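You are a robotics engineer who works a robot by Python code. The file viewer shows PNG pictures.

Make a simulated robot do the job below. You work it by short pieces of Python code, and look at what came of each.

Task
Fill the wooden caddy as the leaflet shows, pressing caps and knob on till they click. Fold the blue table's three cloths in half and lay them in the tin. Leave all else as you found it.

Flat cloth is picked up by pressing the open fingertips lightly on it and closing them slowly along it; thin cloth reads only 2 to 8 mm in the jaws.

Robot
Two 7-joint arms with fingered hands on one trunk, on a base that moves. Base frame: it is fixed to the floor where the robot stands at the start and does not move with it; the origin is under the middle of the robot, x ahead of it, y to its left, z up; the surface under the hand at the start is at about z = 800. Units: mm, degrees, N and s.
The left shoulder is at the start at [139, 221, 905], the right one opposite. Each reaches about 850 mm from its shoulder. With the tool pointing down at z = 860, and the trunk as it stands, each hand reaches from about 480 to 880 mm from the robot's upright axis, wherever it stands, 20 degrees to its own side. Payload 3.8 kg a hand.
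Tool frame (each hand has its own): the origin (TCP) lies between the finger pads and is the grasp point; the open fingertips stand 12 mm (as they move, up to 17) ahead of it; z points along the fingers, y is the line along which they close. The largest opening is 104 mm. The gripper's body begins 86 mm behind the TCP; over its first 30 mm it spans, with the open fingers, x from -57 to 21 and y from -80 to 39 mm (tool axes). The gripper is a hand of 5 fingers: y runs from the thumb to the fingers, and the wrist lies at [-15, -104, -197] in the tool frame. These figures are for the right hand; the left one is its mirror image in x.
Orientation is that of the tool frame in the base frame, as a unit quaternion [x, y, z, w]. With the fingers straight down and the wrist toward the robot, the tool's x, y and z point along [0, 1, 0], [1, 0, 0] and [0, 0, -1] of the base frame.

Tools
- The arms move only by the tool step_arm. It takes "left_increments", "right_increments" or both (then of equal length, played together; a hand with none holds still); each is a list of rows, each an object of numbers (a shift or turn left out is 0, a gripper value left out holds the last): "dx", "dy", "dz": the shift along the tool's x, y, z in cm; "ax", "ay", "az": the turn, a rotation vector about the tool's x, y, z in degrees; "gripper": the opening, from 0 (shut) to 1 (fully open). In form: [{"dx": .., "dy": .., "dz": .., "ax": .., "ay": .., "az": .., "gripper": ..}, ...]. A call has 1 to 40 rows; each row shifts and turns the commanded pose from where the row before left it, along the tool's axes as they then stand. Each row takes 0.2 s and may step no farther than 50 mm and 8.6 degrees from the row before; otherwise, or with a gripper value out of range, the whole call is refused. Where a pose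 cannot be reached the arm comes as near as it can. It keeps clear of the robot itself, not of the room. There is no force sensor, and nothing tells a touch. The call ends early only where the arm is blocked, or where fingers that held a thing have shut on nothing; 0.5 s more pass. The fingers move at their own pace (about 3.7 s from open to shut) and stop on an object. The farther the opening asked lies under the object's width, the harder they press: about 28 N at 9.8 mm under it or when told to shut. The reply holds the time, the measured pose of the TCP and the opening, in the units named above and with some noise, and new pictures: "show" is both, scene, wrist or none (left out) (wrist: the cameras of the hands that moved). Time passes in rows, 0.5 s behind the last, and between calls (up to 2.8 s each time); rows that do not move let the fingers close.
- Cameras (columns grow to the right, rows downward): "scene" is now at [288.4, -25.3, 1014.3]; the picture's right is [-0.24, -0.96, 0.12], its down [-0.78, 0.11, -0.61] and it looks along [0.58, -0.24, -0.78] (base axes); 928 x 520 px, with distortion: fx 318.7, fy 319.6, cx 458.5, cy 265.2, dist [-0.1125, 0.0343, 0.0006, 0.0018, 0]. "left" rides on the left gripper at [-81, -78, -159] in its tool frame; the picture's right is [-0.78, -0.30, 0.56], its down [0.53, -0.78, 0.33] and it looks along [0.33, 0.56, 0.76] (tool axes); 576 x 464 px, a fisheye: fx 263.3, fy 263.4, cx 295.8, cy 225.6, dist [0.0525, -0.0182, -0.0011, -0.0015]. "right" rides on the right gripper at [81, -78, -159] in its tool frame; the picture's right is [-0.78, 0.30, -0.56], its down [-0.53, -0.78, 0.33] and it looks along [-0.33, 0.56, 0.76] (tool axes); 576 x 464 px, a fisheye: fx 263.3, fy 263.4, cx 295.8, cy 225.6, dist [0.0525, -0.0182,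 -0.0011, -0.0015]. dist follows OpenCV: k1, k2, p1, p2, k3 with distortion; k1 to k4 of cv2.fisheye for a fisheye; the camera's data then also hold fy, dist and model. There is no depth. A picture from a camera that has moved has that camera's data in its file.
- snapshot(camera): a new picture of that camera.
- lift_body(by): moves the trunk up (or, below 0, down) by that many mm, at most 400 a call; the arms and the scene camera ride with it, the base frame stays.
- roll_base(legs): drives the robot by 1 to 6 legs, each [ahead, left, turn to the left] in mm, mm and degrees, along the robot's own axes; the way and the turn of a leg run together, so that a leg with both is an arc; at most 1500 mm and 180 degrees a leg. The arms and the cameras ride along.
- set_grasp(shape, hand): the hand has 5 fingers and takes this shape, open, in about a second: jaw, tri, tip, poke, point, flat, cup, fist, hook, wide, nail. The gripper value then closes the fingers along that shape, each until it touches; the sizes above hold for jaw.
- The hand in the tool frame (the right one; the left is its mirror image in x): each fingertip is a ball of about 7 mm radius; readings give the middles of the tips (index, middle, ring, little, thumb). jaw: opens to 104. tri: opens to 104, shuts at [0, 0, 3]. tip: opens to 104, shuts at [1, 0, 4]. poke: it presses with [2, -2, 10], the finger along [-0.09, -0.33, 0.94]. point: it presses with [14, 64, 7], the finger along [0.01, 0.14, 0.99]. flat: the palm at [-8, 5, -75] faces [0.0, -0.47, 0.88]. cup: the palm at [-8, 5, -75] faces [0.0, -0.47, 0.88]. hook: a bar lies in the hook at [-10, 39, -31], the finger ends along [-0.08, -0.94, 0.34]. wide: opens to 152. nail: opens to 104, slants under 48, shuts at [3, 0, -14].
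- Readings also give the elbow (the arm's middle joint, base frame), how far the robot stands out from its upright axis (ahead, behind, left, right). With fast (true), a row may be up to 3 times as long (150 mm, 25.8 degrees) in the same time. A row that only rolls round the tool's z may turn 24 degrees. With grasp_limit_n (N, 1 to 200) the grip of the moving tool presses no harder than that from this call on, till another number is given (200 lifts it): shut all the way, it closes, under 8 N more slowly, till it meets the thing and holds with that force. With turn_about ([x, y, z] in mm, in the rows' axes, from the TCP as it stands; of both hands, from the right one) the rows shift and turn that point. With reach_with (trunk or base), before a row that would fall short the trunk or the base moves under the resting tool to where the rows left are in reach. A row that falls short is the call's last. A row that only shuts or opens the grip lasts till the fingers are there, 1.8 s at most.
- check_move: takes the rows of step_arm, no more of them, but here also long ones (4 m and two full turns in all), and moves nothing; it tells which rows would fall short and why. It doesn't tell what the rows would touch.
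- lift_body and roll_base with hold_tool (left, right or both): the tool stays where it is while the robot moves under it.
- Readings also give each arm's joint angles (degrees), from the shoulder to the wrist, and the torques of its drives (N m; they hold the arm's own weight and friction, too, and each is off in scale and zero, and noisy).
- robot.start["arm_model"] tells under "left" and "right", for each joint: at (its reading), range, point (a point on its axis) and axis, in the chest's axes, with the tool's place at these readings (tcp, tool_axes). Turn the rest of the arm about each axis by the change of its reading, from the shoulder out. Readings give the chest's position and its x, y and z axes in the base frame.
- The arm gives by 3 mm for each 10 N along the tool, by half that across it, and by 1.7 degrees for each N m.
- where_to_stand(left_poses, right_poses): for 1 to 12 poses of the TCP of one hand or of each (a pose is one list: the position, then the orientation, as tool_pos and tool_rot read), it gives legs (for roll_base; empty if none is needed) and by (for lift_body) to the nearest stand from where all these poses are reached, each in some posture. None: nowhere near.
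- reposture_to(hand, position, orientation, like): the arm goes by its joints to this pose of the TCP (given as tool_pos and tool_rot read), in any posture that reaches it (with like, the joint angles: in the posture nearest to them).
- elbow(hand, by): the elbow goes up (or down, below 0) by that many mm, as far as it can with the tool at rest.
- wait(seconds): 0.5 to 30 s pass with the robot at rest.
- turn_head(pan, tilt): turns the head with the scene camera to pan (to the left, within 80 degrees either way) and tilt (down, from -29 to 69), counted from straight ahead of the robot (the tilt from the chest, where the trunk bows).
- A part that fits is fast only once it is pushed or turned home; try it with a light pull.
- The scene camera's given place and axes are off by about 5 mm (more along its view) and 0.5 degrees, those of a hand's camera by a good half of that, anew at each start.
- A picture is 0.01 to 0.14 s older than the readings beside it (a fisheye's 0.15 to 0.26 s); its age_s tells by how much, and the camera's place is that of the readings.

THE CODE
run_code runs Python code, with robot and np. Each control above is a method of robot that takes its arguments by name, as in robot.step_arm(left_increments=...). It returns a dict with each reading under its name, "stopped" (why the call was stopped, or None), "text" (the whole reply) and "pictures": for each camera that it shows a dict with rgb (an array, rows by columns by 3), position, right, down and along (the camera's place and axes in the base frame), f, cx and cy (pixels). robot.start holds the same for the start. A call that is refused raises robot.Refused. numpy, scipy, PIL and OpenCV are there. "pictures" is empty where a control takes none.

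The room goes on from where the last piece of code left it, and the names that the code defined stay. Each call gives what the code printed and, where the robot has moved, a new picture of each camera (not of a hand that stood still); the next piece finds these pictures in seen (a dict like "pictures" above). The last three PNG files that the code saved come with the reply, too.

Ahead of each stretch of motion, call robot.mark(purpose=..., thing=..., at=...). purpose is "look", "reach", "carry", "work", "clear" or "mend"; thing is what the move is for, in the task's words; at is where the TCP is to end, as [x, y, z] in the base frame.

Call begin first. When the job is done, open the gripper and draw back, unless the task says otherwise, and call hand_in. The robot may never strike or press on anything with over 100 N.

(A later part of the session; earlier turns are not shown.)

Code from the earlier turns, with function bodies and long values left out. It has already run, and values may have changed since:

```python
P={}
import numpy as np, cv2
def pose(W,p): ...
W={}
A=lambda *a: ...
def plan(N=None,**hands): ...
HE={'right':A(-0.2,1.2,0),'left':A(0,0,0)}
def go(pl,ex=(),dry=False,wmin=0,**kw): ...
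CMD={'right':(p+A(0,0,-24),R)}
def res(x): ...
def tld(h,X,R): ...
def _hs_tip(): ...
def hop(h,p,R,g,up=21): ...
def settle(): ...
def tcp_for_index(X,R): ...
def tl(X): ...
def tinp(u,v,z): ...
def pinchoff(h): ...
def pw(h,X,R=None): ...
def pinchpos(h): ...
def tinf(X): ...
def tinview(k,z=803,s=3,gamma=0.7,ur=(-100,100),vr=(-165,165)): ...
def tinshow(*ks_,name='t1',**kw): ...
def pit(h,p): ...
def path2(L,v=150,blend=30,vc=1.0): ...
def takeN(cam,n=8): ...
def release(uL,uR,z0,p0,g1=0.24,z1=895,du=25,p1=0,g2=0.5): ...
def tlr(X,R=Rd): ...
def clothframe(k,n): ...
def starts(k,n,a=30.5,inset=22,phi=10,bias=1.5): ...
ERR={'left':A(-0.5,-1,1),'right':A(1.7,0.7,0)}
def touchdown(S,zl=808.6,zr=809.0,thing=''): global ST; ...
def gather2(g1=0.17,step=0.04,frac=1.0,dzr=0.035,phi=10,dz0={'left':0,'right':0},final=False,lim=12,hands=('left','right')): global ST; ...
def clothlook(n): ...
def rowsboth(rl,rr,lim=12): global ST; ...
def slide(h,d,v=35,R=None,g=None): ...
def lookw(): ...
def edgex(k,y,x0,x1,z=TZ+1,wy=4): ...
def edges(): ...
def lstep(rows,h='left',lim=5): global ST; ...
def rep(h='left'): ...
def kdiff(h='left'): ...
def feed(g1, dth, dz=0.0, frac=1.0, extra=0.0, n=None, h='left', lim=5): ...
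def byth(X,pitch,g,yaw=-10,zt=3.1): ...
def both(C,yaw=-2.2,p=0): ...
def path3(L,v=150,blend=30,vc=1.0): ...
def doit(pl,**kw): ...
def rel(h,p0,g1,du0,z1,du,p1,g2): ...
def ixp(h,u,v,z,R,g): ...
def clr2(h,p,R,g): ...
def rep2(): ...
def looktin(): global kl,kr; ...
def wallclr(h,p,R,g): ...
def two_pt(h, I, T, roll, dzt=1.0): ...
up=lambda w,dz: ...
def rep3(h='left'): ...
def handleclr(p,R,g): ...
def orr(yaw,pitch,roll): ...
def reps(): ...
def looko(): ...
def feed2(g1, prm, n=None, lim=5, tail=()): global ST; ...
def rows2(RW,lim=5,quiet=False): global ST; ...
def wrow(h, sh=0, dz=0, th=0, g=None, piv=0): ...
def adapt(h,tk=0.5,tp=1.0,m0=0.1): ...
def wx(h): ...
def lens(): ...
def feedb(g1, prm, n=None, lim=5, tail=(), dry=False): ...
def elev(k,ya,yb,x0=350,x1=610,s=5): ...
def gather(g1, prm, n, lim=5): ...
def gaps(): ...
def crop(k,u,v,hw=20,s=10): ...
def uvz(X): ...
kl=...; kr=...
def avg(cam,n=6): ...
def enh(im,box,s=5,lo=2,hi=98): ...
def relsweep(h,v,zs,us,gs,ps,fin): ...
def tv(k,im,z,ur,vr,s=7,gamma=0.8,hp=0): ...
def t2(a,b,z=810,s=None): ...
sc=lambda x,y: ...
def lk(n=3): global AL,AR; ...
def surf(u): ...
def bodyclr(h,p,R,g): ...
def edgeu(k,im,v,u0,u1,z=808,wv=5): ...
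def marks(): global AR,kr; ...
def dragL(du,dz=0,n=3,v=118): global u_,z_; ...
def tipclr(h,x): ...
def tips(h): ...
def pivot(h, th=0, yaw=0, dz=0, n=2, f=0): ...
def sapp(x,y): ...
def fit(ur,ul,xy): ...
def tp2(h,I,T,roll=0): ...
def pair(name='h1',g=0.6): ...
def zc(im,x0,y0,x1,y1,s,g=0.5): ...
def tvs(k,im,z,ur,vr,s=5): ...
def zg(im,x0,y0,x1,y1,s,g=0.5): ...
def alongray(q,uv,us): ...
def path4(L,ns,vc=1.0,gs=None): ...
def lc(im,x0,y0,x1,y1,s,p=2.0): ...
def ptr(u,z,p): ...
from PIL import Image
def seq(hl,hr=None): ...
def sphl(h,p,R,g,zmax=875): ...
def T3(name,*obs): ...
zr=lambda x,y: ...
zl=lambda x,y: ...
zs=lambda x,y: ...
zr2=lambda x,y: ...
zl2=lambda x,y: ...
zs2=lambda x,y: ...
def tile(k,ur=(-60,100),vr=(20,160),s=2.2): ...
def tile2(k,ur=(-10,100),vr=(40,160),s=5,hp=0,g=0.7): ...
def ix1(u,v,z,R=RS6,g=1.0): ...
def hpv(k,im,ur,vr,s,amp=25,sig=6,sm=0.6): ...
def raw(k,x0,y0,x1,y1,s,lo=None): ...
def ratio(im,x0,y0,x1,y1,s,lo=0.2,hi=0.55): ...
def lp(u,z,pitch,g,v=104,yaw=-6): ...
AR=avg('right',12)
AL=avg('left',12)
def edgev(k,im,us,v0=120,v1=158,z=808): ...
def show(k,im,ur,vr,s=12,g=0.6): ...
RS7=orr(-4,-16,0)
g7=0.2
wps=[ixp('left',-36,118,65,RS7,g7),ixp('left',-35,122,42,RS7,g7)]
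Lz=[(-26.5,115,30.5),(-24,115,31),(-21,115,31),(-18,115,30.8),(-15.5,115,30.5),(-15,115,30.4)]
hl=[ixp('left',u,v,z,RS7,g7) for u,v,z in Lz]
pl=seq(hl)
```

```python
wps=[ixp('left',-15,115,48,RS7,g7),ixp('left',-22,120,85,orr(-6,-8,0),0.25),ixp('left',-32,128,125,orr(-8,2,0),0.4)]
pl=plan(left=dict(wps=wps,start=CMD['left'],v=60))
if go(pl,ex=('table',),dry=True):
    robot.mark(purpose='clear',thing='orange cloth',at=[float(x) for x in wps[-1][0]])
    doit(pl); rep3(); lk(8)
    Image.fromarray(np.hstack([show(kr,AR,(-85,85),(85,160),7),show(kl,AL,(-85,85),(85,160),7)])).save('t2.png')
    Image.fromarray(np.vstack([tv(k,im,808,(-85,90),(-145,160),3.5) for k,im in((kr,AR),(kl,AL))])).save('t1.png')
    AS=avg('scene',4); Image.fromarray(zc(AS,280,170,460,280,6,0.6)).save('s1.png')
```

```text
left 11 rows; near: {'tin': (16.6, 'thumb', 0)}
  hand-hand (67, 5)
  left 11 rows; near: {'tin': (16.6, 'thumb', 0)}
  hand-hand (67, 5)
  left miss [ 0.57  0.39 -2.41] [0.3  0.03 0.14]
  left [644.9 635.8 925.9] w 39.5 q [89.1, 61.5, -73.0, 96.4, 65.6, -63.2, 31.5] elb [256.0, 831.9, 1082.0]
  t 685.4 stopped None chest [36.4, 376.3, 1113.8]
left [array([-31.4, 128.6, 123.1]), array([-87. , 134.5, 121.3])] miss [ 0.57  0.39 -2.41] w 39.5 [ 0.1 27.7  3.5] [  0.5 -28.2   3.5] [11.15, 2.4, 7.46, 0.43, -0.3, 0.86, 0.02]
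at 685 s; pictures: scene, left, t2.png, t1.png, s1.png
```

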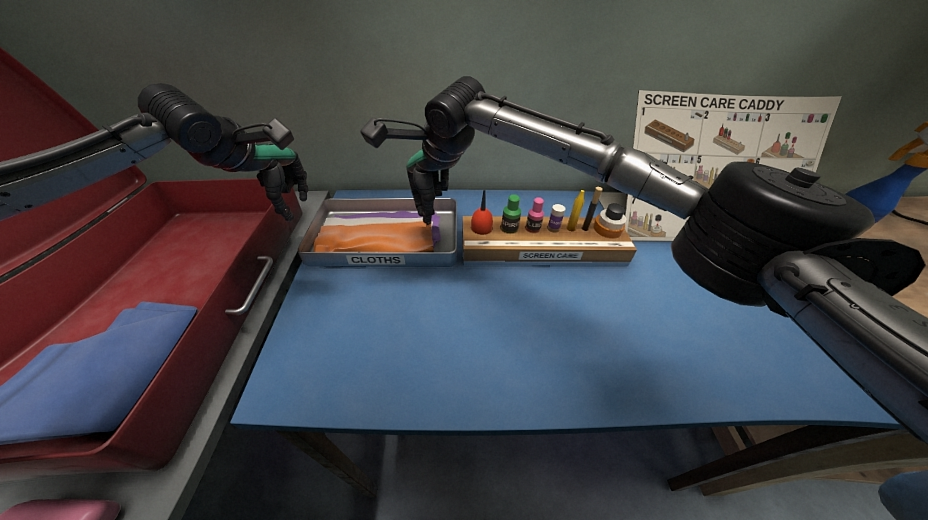

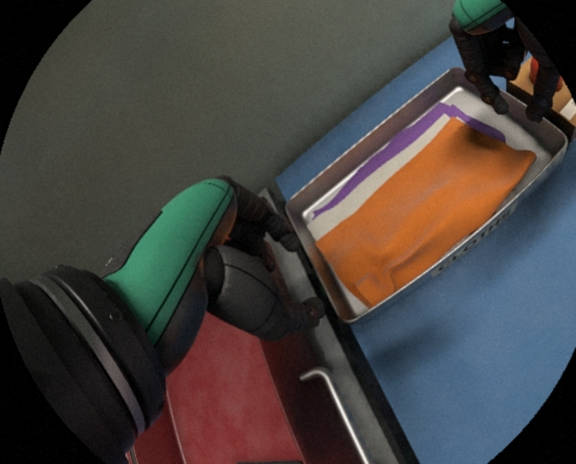

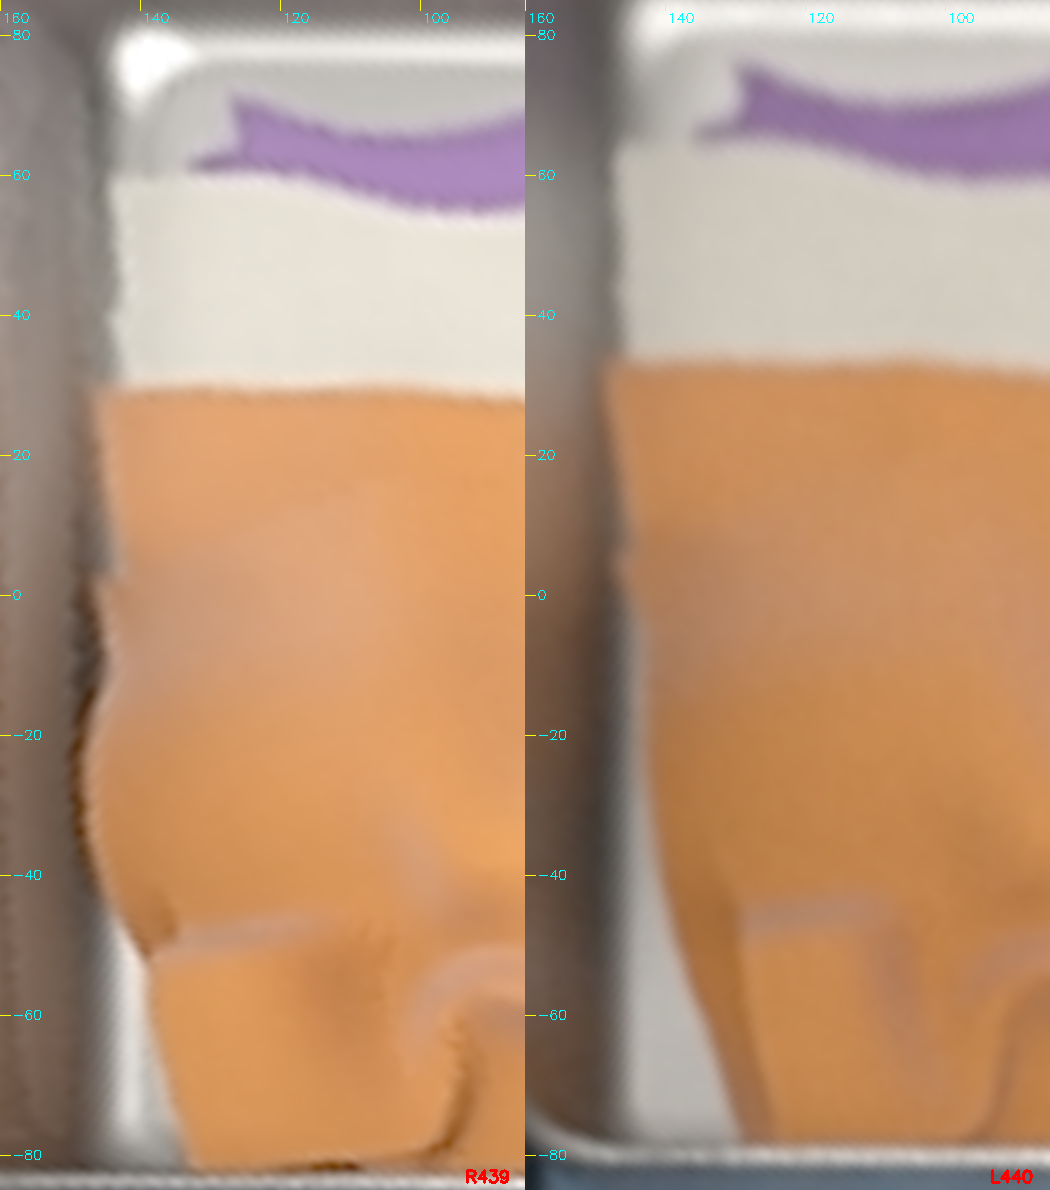

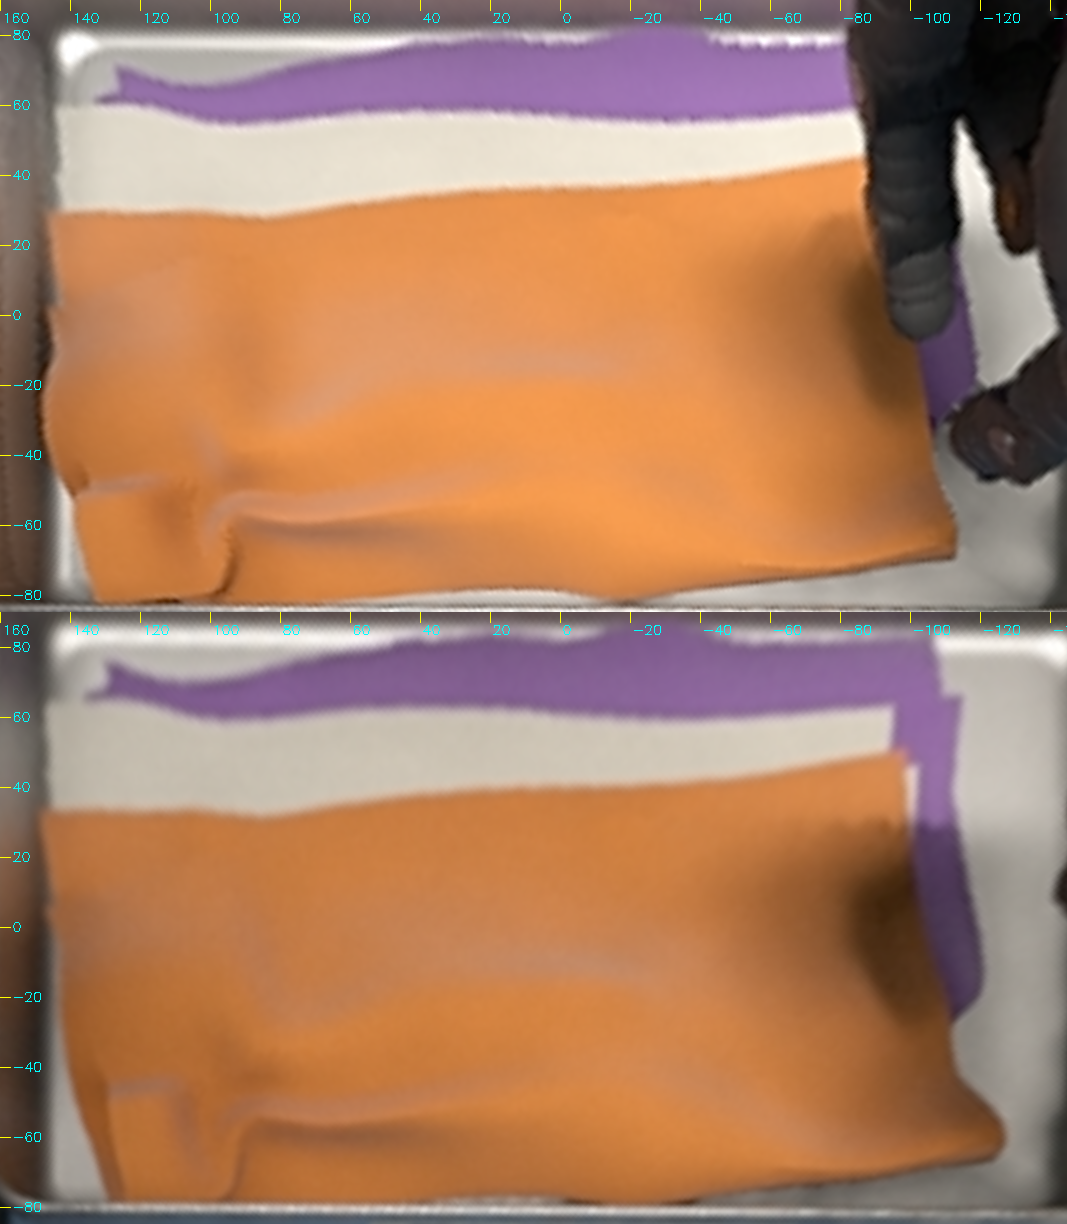

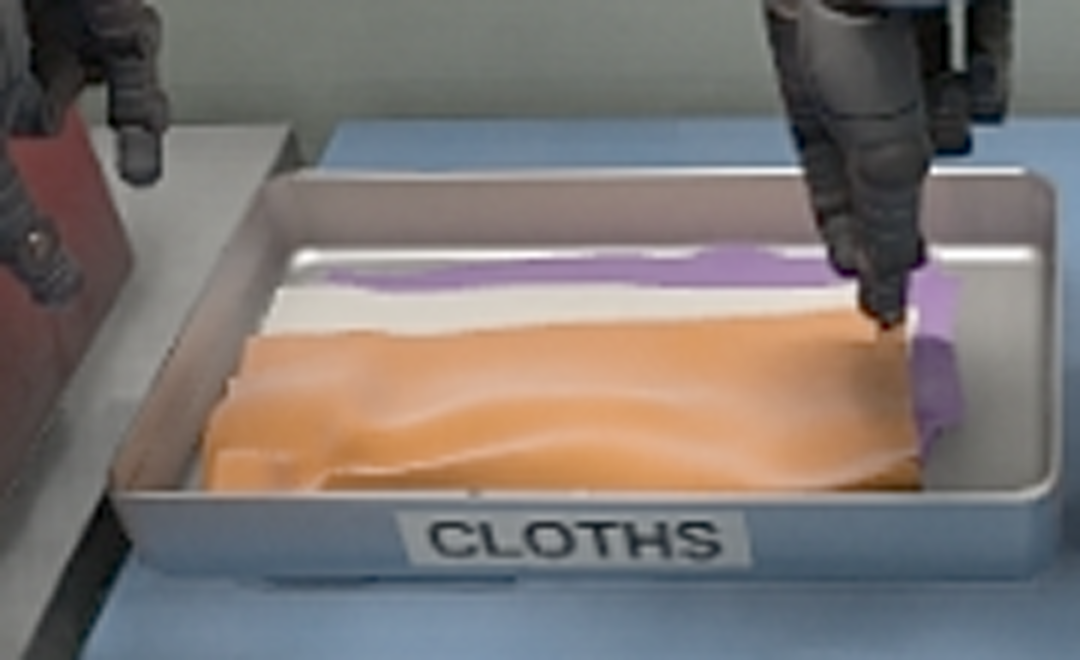

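```python
RS8=orr(-2,-24,8); g8=0.3
wps=[ixp('left',-14,132,60,orr(-3,-18,6),g8),ixp('left',-9,134,34,RS8,g8),ixp('left',-8,134,24,RS8,g8)]
pl=plan(left=dict(wps=wps,start=CMD['left'],v=60))
for p,R,g in pl['left'][1][-6:]+[ixp('left',-7,134,20,RS8,g8),ixp('left',10,134,16,RS8,g8)]:
    X=p+ERR['left']+R@A(*HE['left']); print(uvz(X+R@A(0,7.3+51*g,4.1)),uvz(X+R@A(0,-8-51*g,2.8)),round(g,2),wallclr('left',p,R,g))
print(go(pl,ex=('table',),dry=True))
```

```text
[-17.  131.7 867. ] [-61.5 132.6 881.5] 0.31 {}
[-13.8 132.4 855.4] [-56.7 132.8 871.7] 0.3 {'left': (19.0, 'index')}
[-11.  133.2 843.5] [-53.1 133.2 861.6] 0.3 {'left': (11.6, 'index')}
[ -9.1 133.9 832.2] [-50.5 133.6 852. ] 0.3 {'left': (9.6, 'index')}
[ -8.2 134.  825.5] [-49.6 133.7 845.3] 0.3 {'left': (9.5, 'index')}
[ -8.  134.  823.3] [-49.4 133.7 843.1] 0.3 {'left': (9.5, 'index')}
[ -7.  134.  819.3] [-48.4 133.7 839.1] 0.3 {'left': (9.5, 'thumb')}
[ 10.  134.  815.3] [-31.4 133.7 835.1] 0.3 {'left': (9.3, 'thumb')}
  left 11 rows; near: {'tin': (5.5, 'thumb', 9)}
  hand-hand (66, 3)
True
at 685 s; pictures: scene
```

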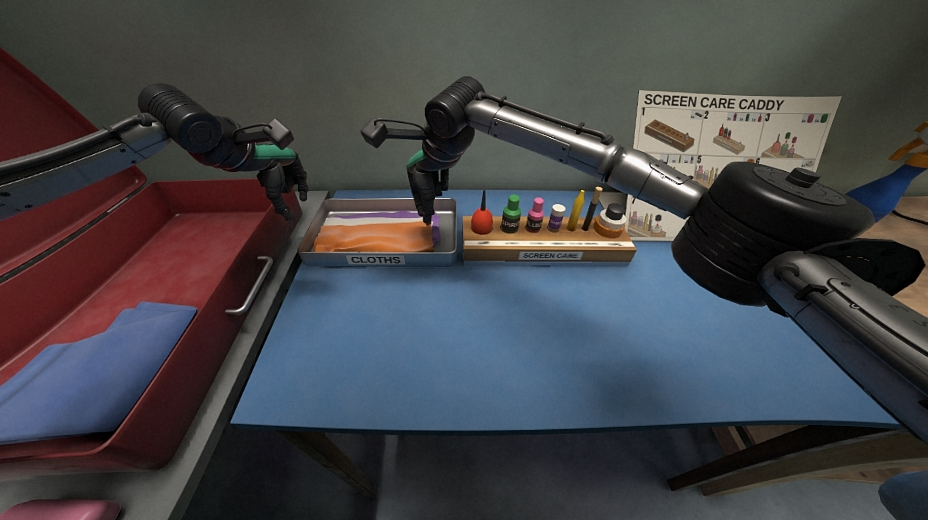

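```python
robot.mark(purpose='mend',thing='orange cloth',at=[float(x) for x in wps[-1][0]])
doit(pl); rep3(); lk(6)
Image.fromarray(np.hstack([show(kr,AR,(-60,70),(95,160),8),show(kl,AL,(-60,70),(95,160),8)])).save('t1.png')
Image.fromarray(np.vstack([zc(AR,115,50,225,140,9,0.6),zc(AL,235,195,345,295,9,0.6)])).save('z1.png')
```

```text
left 11 rows; near: {'tin': (5.5, 'thumb', 9)}
  hand-hand (66, 3)
  left miss [ 1.61  0.36 -2.7 ] [ 0.08 -0.05 -0.14]
  left [679.8 636.6 834.5] w 32.5 q [91.1, 32.3, -79.9, 52.2, 69.9, -78.6, 16.4] elb [348.1, 717.1, 1069.0]
  t 688.0 stopped None chest [36.1, 376.4, 1115.2]
left [array([ -6.6, 134.6,  21.8]), array([-48.6, 134.1,  41. ])] miss [ 1.61  0.36 -2.7 ] w 32.5 [ 0.2 22.2  3.8] [ -0.1 -24.    3.2] [14.67, 2.27, 4.78, 0.99, -0.26, 0.45, 0.07]
at 688 s; pictures: scene, left, t1.png, z1.png
```

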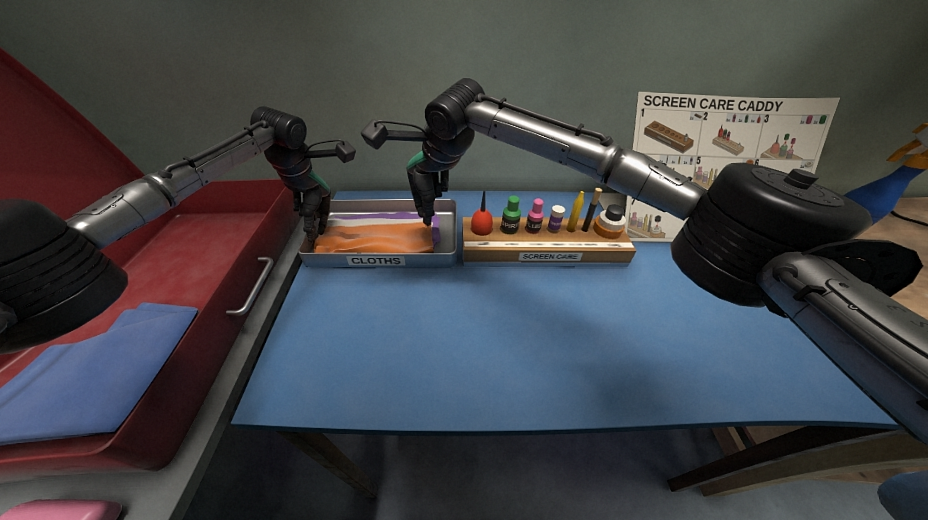

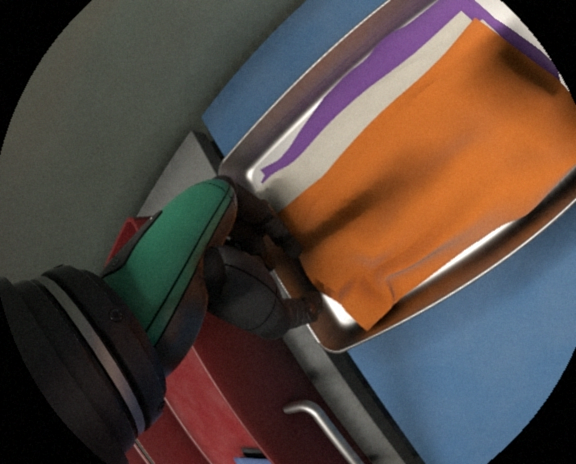

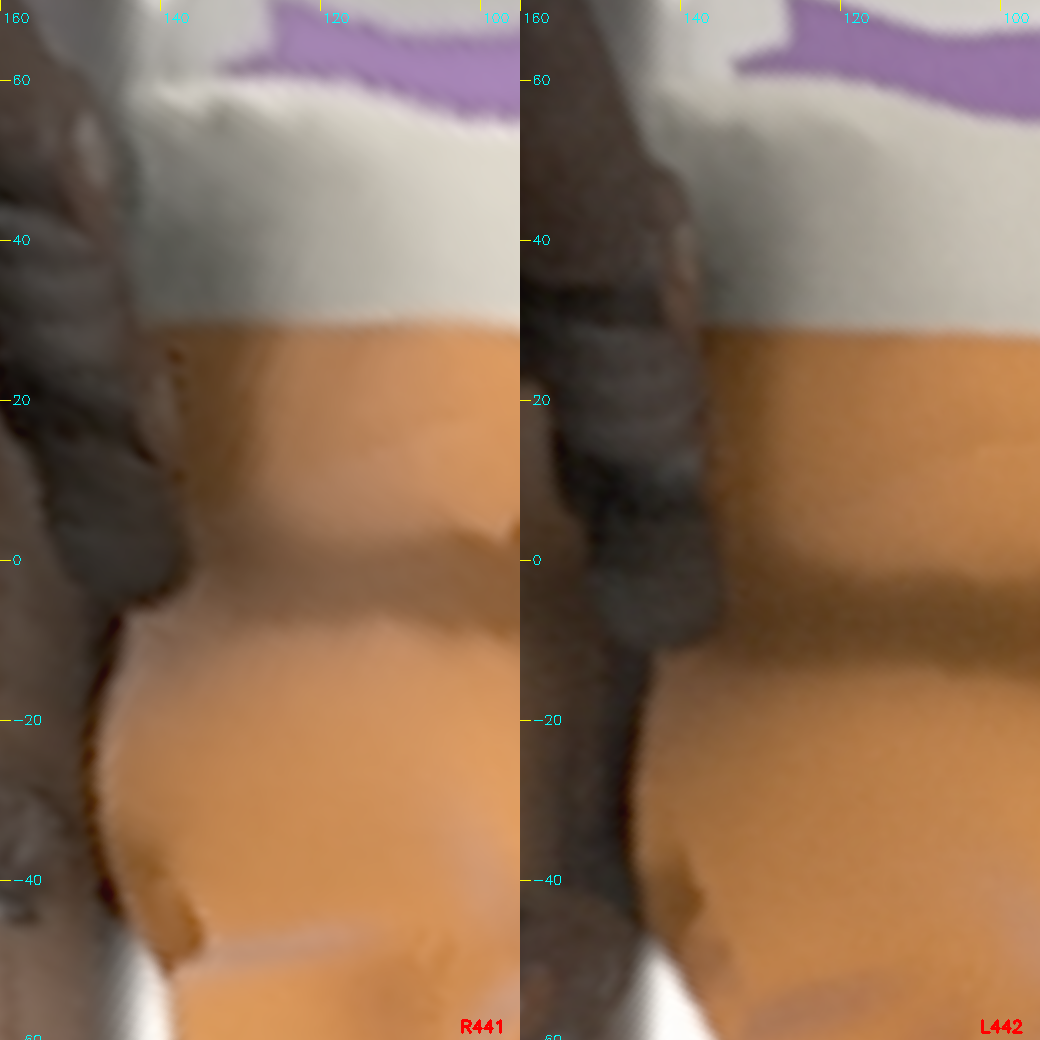

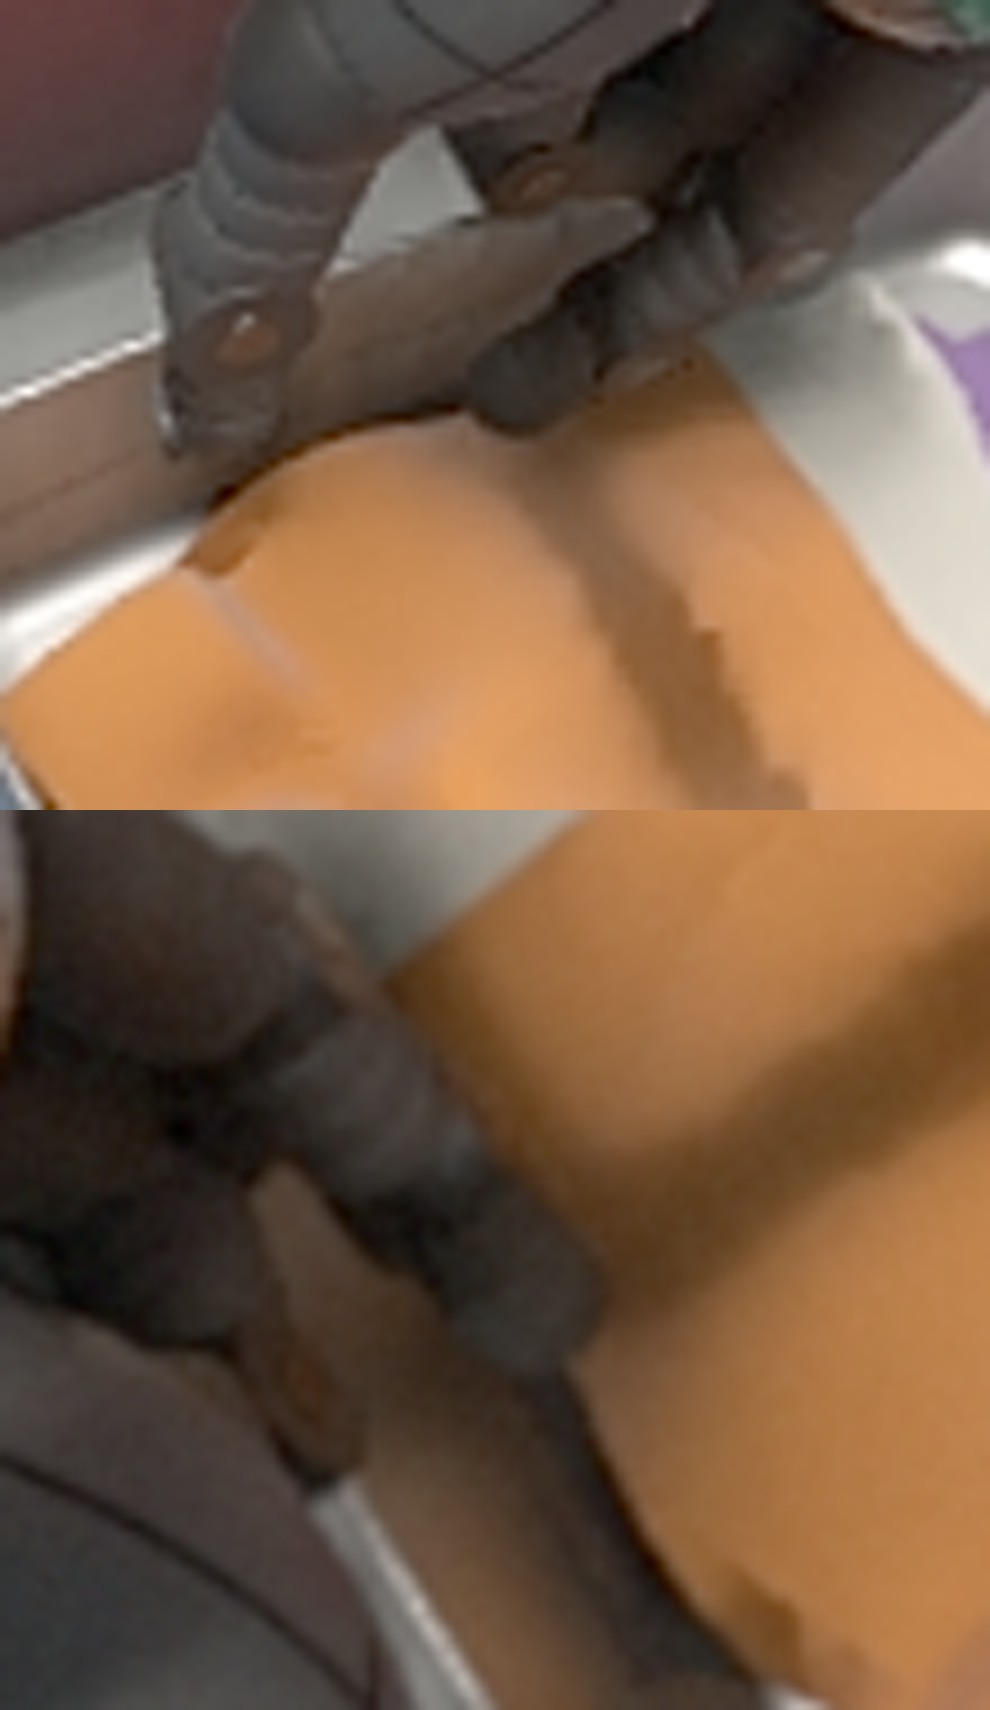

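```python
Lz=[(-8.5,22),(-8,20.8),(-5.5,19.3),(-2,18),(1.5,17.1),(5,16.7),(7.5,16.6),(8,16.6)]
hl=[ixp('left',u,134,z,RS8,g8) for u,z in Lz]
pl=seq(hl)
if go(pl,ex=('table',),dry=True):
    robot.mark(purpose='mend',thing='orange cloth',at=[float(x) for x in hl[-1][0]])
    doit(pl); rep3(); lk(6)
    Image.fromarray(np.hstack([show(kr,AR,(-60,80),(95,160),8),show(kl,AL,(-60,80),(95,160),8)])).save('t1.png')
    Image.fromarray(np.vstack([zc(AR,125,45,235,135,9,0.6),zc(AL,235,195,345,295,9,0.6)])).save('z1.png')
```

```text
left 8 rows; near: {'tin': (3.9, 'index', 6)}
  hand-hand (82, 5)
  left 8 rows; near: {'tin': (3.9, 'index', 6)}
  hand-hand (82, 5)
  left miss [ 1.03  0.68 -2.7 ] [ 0.01  0.03 -0.11]
  left [695.2 636.3 827.1] w 32.9 q [91.1, 27.2, -79.5, 42.6, 69.9, -76.8, 12.2] elb [358.1, 692.9, 1068.0]
  t 689.8 stopped None chest [36.0, 376.3, 1115.2]
left [array([  7.6, 133.7,  13.9]), array([-33.2, 134.4,  33.7])] miss [ 1.03  0.68 -2.7 ] w 32.9 [-1.  21.3  4.5] [ -0.1 -24.    3.2] [15.09, 1.01, 3.68, 1.02, -0.29, 0.52, 0.08]
at 690 s; pictures: scene, left, t1.png, z1.png
```

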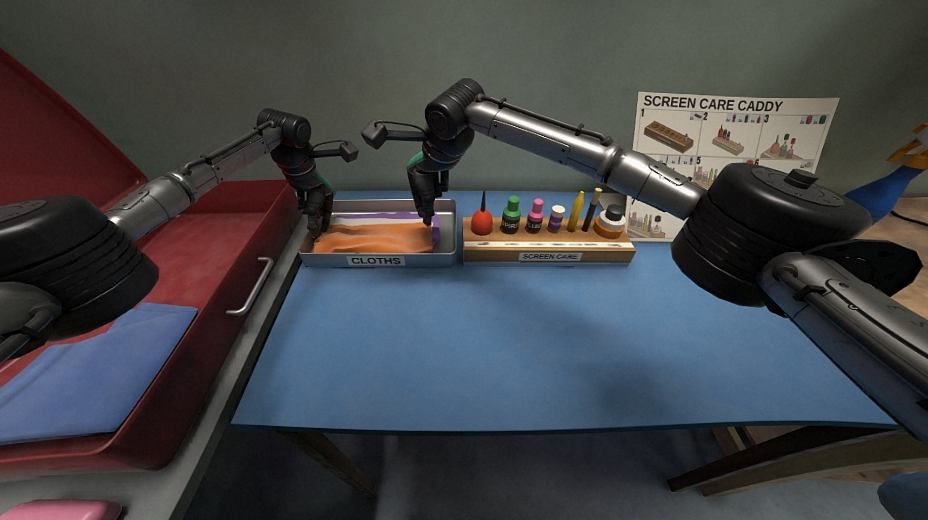

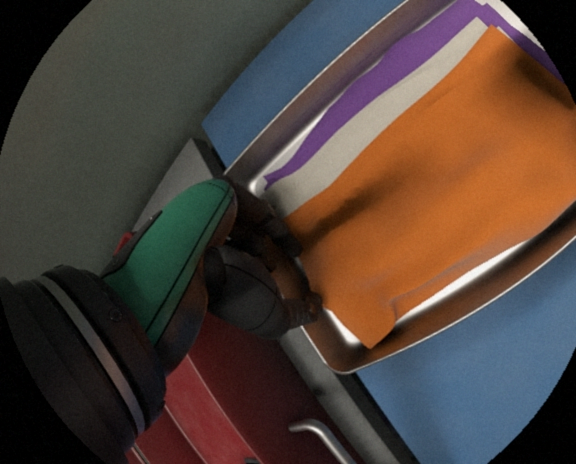

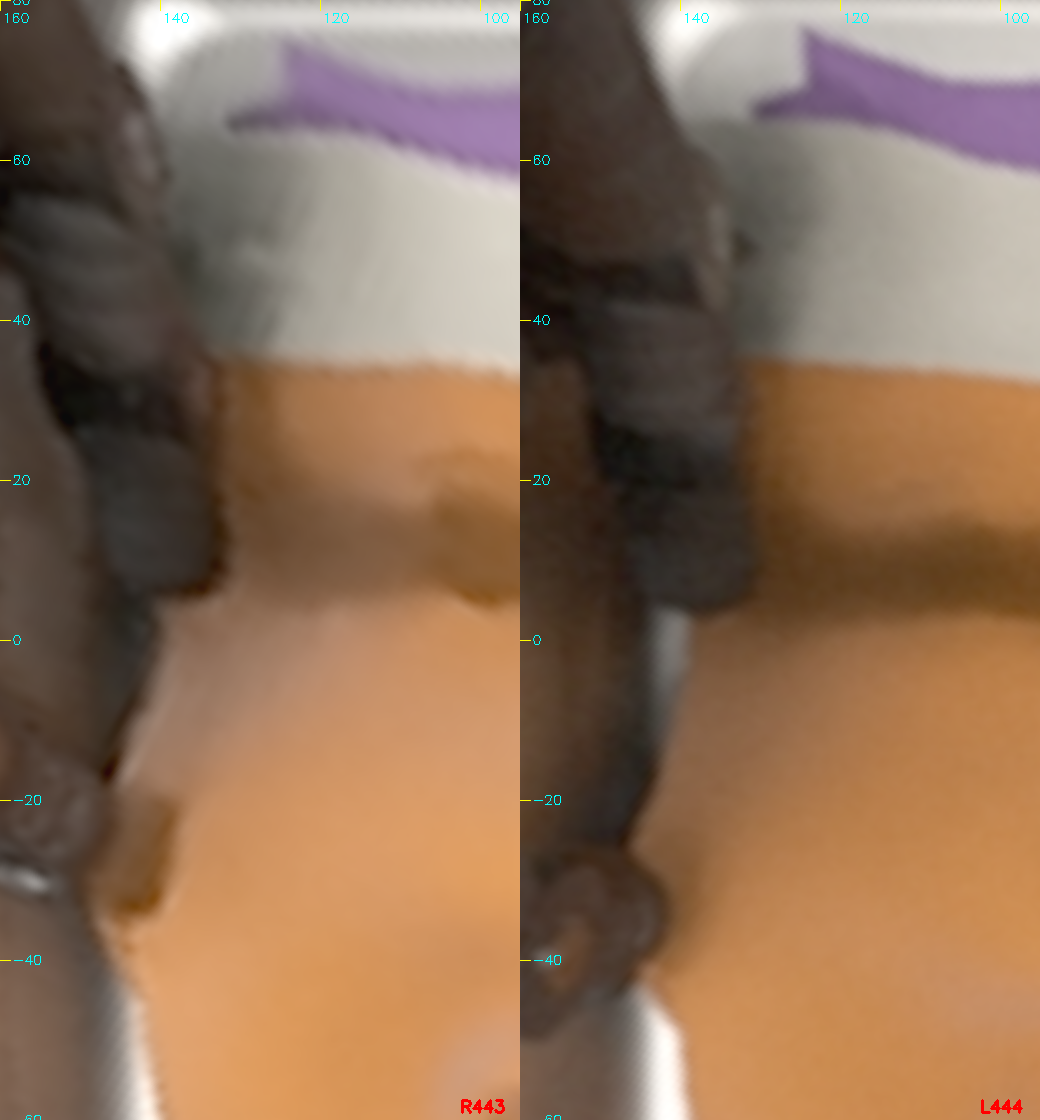

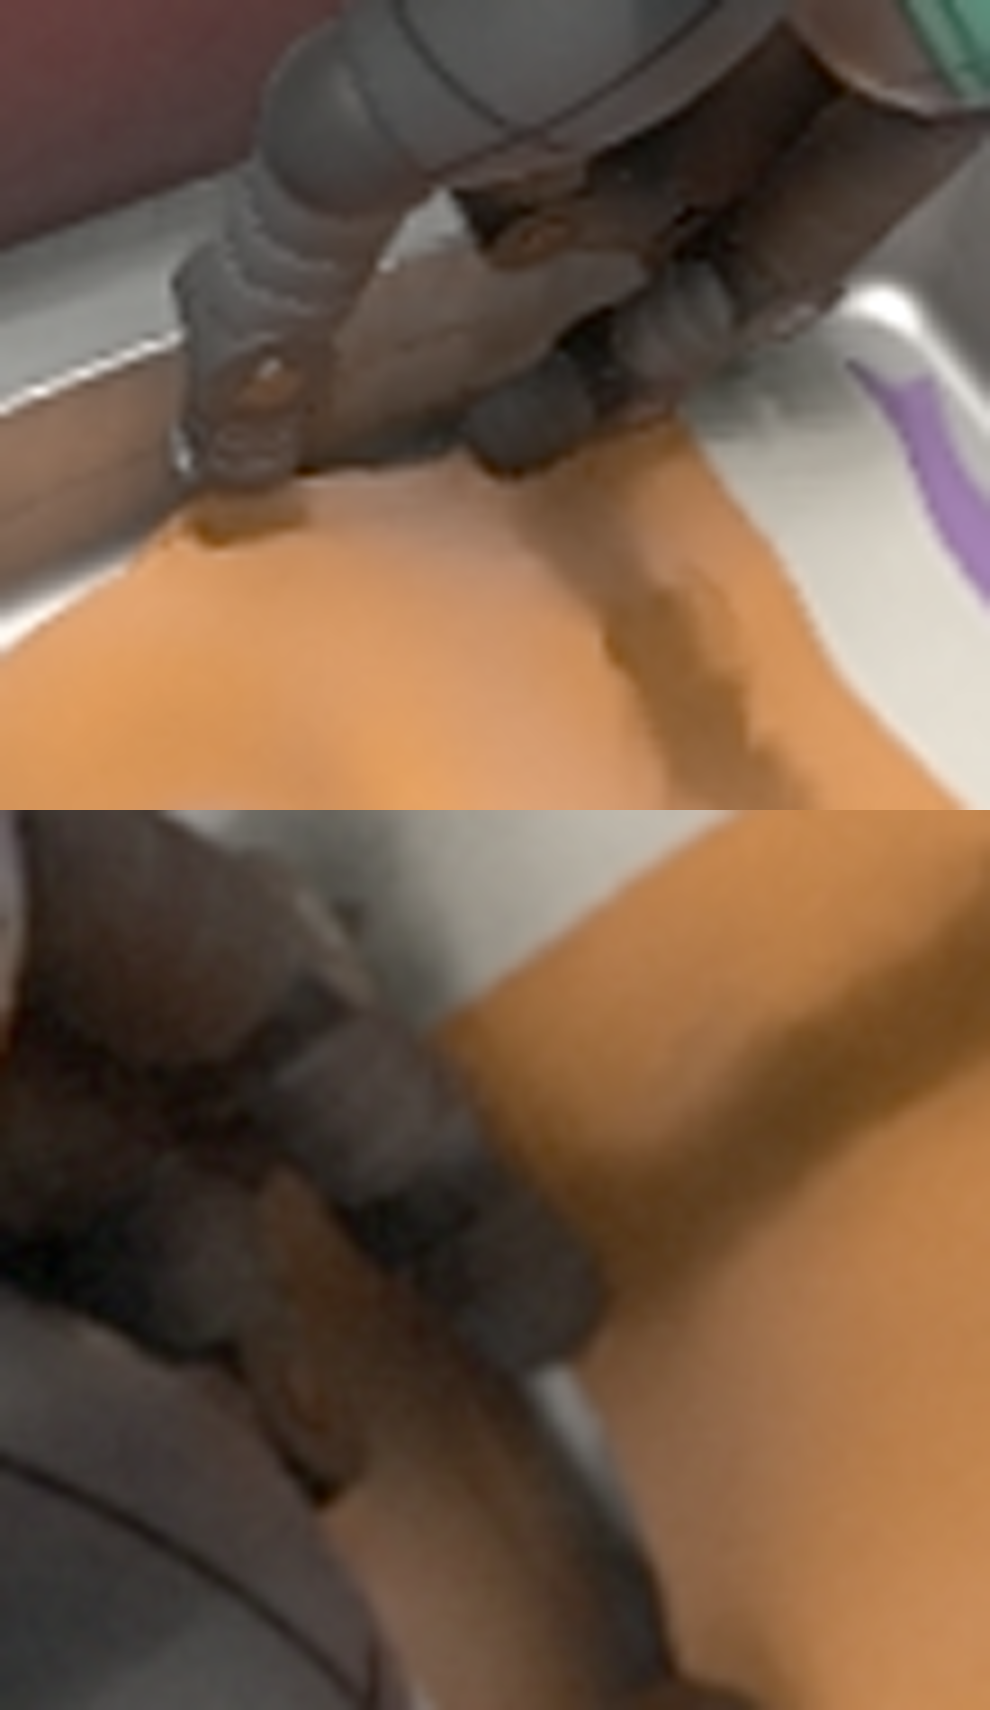

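```python
RLf=orr(-8,10,0); RRf=orr(6,10,0)
pl=plan(left=dict(wps=[ixp('left',8,133.5,40,RS8,g8),ixp('left',-8,124,90,orr(-4,-12,4),0.5),(tld('left',tinp(-95,120,975),RLf),RLf,1.0)],start=CMD['left'],v=70),
        right=dict(wps=[(tld('right',tinp(-70,-100,935),orr(15,0,2)),orr(15,0,2),0.5),(tld('right',tinp(-105,-135,990),RRf),RRf,1.0)],start=CMD['right'],v=60))
for p,R,g in pl['left'][1][:9]:
    X=p+ERR['left']+R@A(*HE['left']); print(uvz(X+R@A(0,7.3+51*g,4.1)),uvz(X+R@A(0,-8-51*g,2.8)),round(g,2),wallclr('left',p,R,g))
if go(pl,ex=('table',),dry=True):
    robot.mark(purpose='clear',thing='orange cloth',at=[float(x) for x in pl['left'][1][-1][0]])
    doit(pl); gaps(); lk(10)
    Image.fromarray(np.vstack([tv(k,im,808,(-85,90),(-145,160),3.5) for k,im in((kr,AR),(kl,AL))])).save('t1.png')
    Image.fromarray(np.hstack([show(kr,AR,(-85,85),(85,160),7),show(kl,AL,(-85,85),(85,160),7)])).save('t2.png')
    AS=avg('scene',6); Image.fromarray(zc(AS,280,160,660,290,3.6,0.7)).save('s1.png')
```

```text
[  8.  133.9 818.5] [-33.4 133.6 838.4] 0.3 {'left': (9.5, 'thumb')}
[  8.  133.8 826.5] [-33.4 133.4 846.3] 0.3 {'left': (9.7, 'index')}
[  5.7 132.9 839. ] [-35.7 132.6 858.8] 0.3 {'left': (10.7, 'index')}
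[  3.4 131.2 850.6] [-43.  131.3 870.2] 0.34 {'left': (16.8, 'index')}
[  0.2 129.  862.8] [-52.3 129.6 881.5] 0.4 {}
[ -3.8 126.8 874.9] [-61.9 128.  892.2] 0.44 {}
[ -8.2 124.9 887.2] [-71.8 126.8 902.6] 0.49 {}
[-11.1 123.5 897.3] [-81.  126.1 910.8] 0.55 {}
[-13.9 122.1 907.2] [-90.2 125.8 918.3] 0.61 {}
  left 17 rows; near: {'tin': (5.5, 'thumb', 0)}
  right 17 rows; near: {}
  hand-hand (80, 11)
  left 17 rows; near: {'tin': (5.5, 'thumb', 0)}
  right 17 rows; near: {}
  hand-hand (80, 11)
  left miss [ 1.64  0.09 -3.03] [ 0.14  0.15 -0.05]
  right miss [ 0.51  0.21 -0.33] [-0.07  0.25  0.26]
  left [609.9 626.1 972.8] w 98.0 q [90.5, 70.4, -71.1, 111.3, 62.0, -61.5, 39.3] elb [218.1, 856.1, 1093.9]
  right [586.  367.4 990.1] w 97.6 q [104.5, 27.9, -84.2, 103.6, 51.6, -78.7, 69.7] elb [332.9, 32.9, 1127.1]
  t 693.7 stopped None chest [36.4, 376.2, 1113.6]
left gap 118.4 w 98.0 [-0.1 58.1  1.9] [  0.6 -60.3   1.1]
right gap 116.6 w 97.6 [-0.1 57.4  2.3] [  0.8 -59.2   0.9]
at 702 s; pictures: scene, right, left, t1.png, t2.png, s1.png
```

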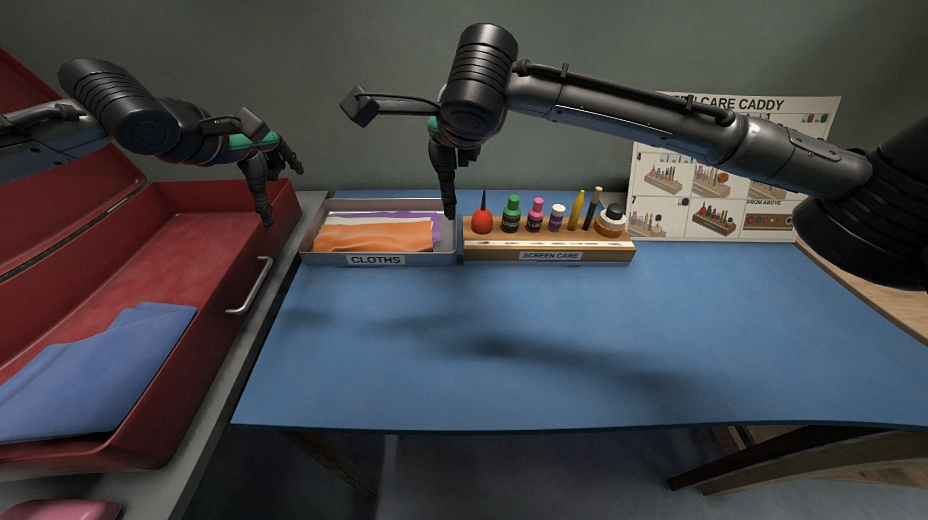

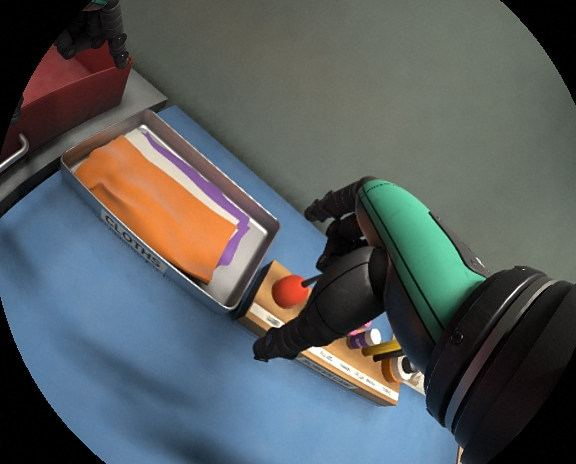

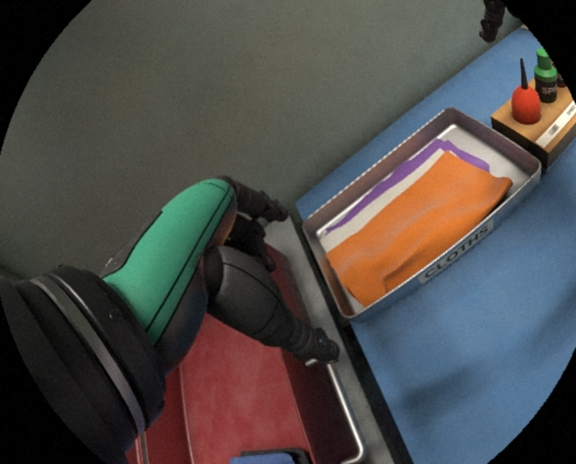

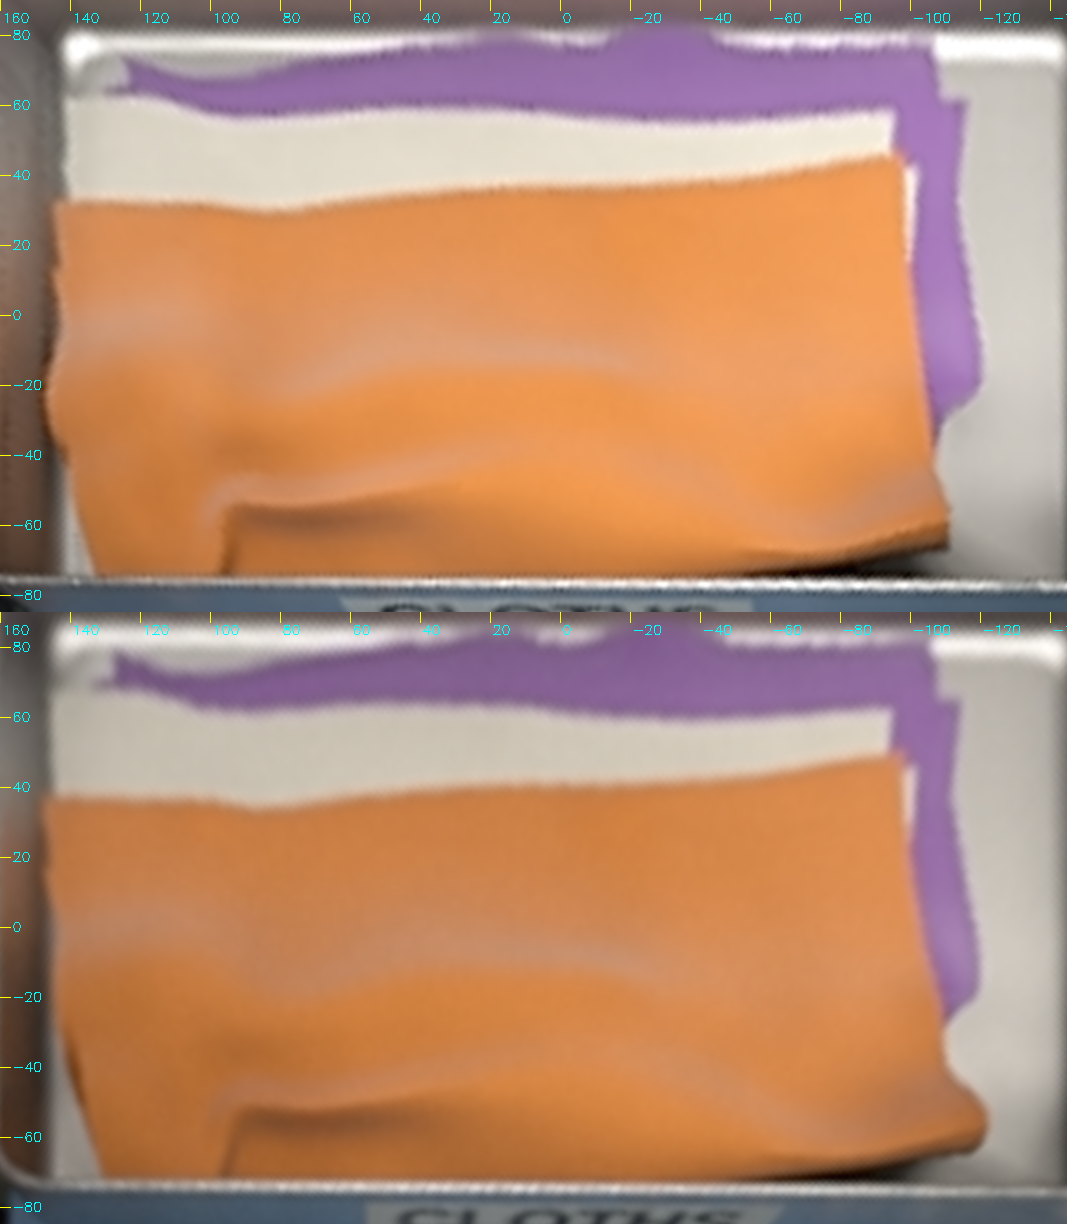

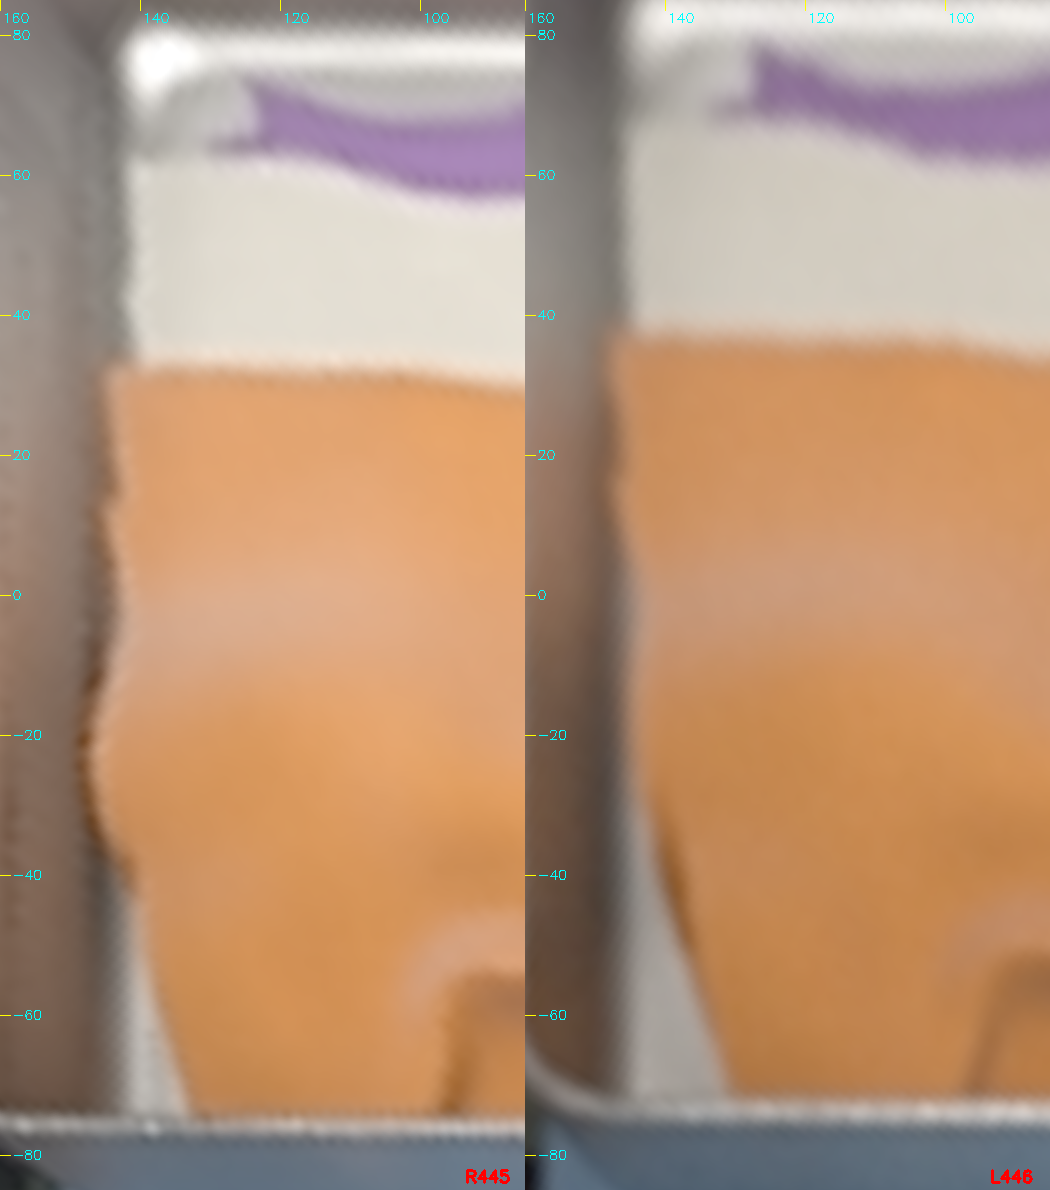

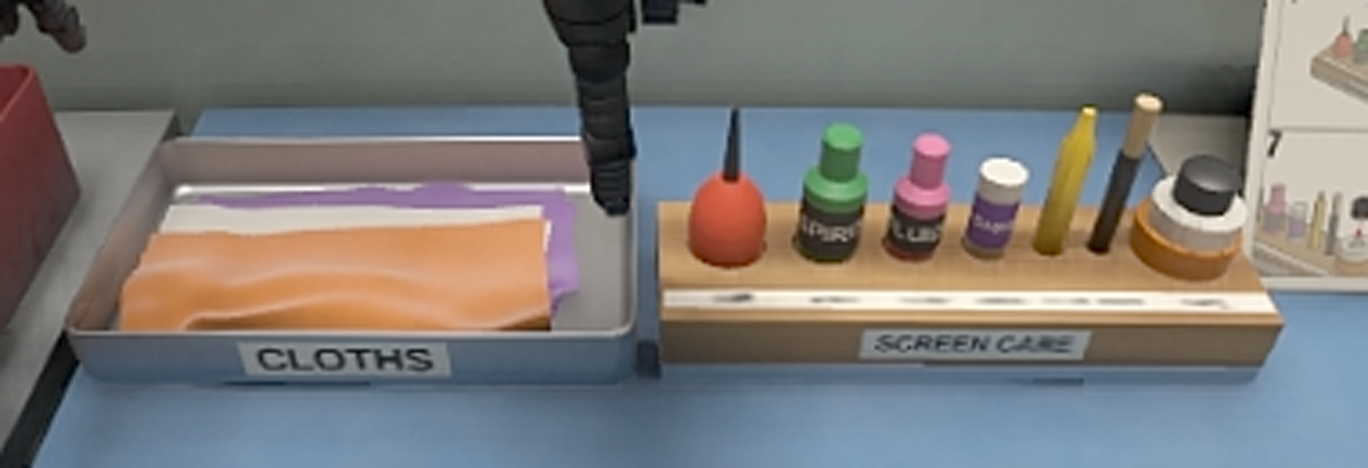

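Request:
hand_in()

```text
Handed in.
```

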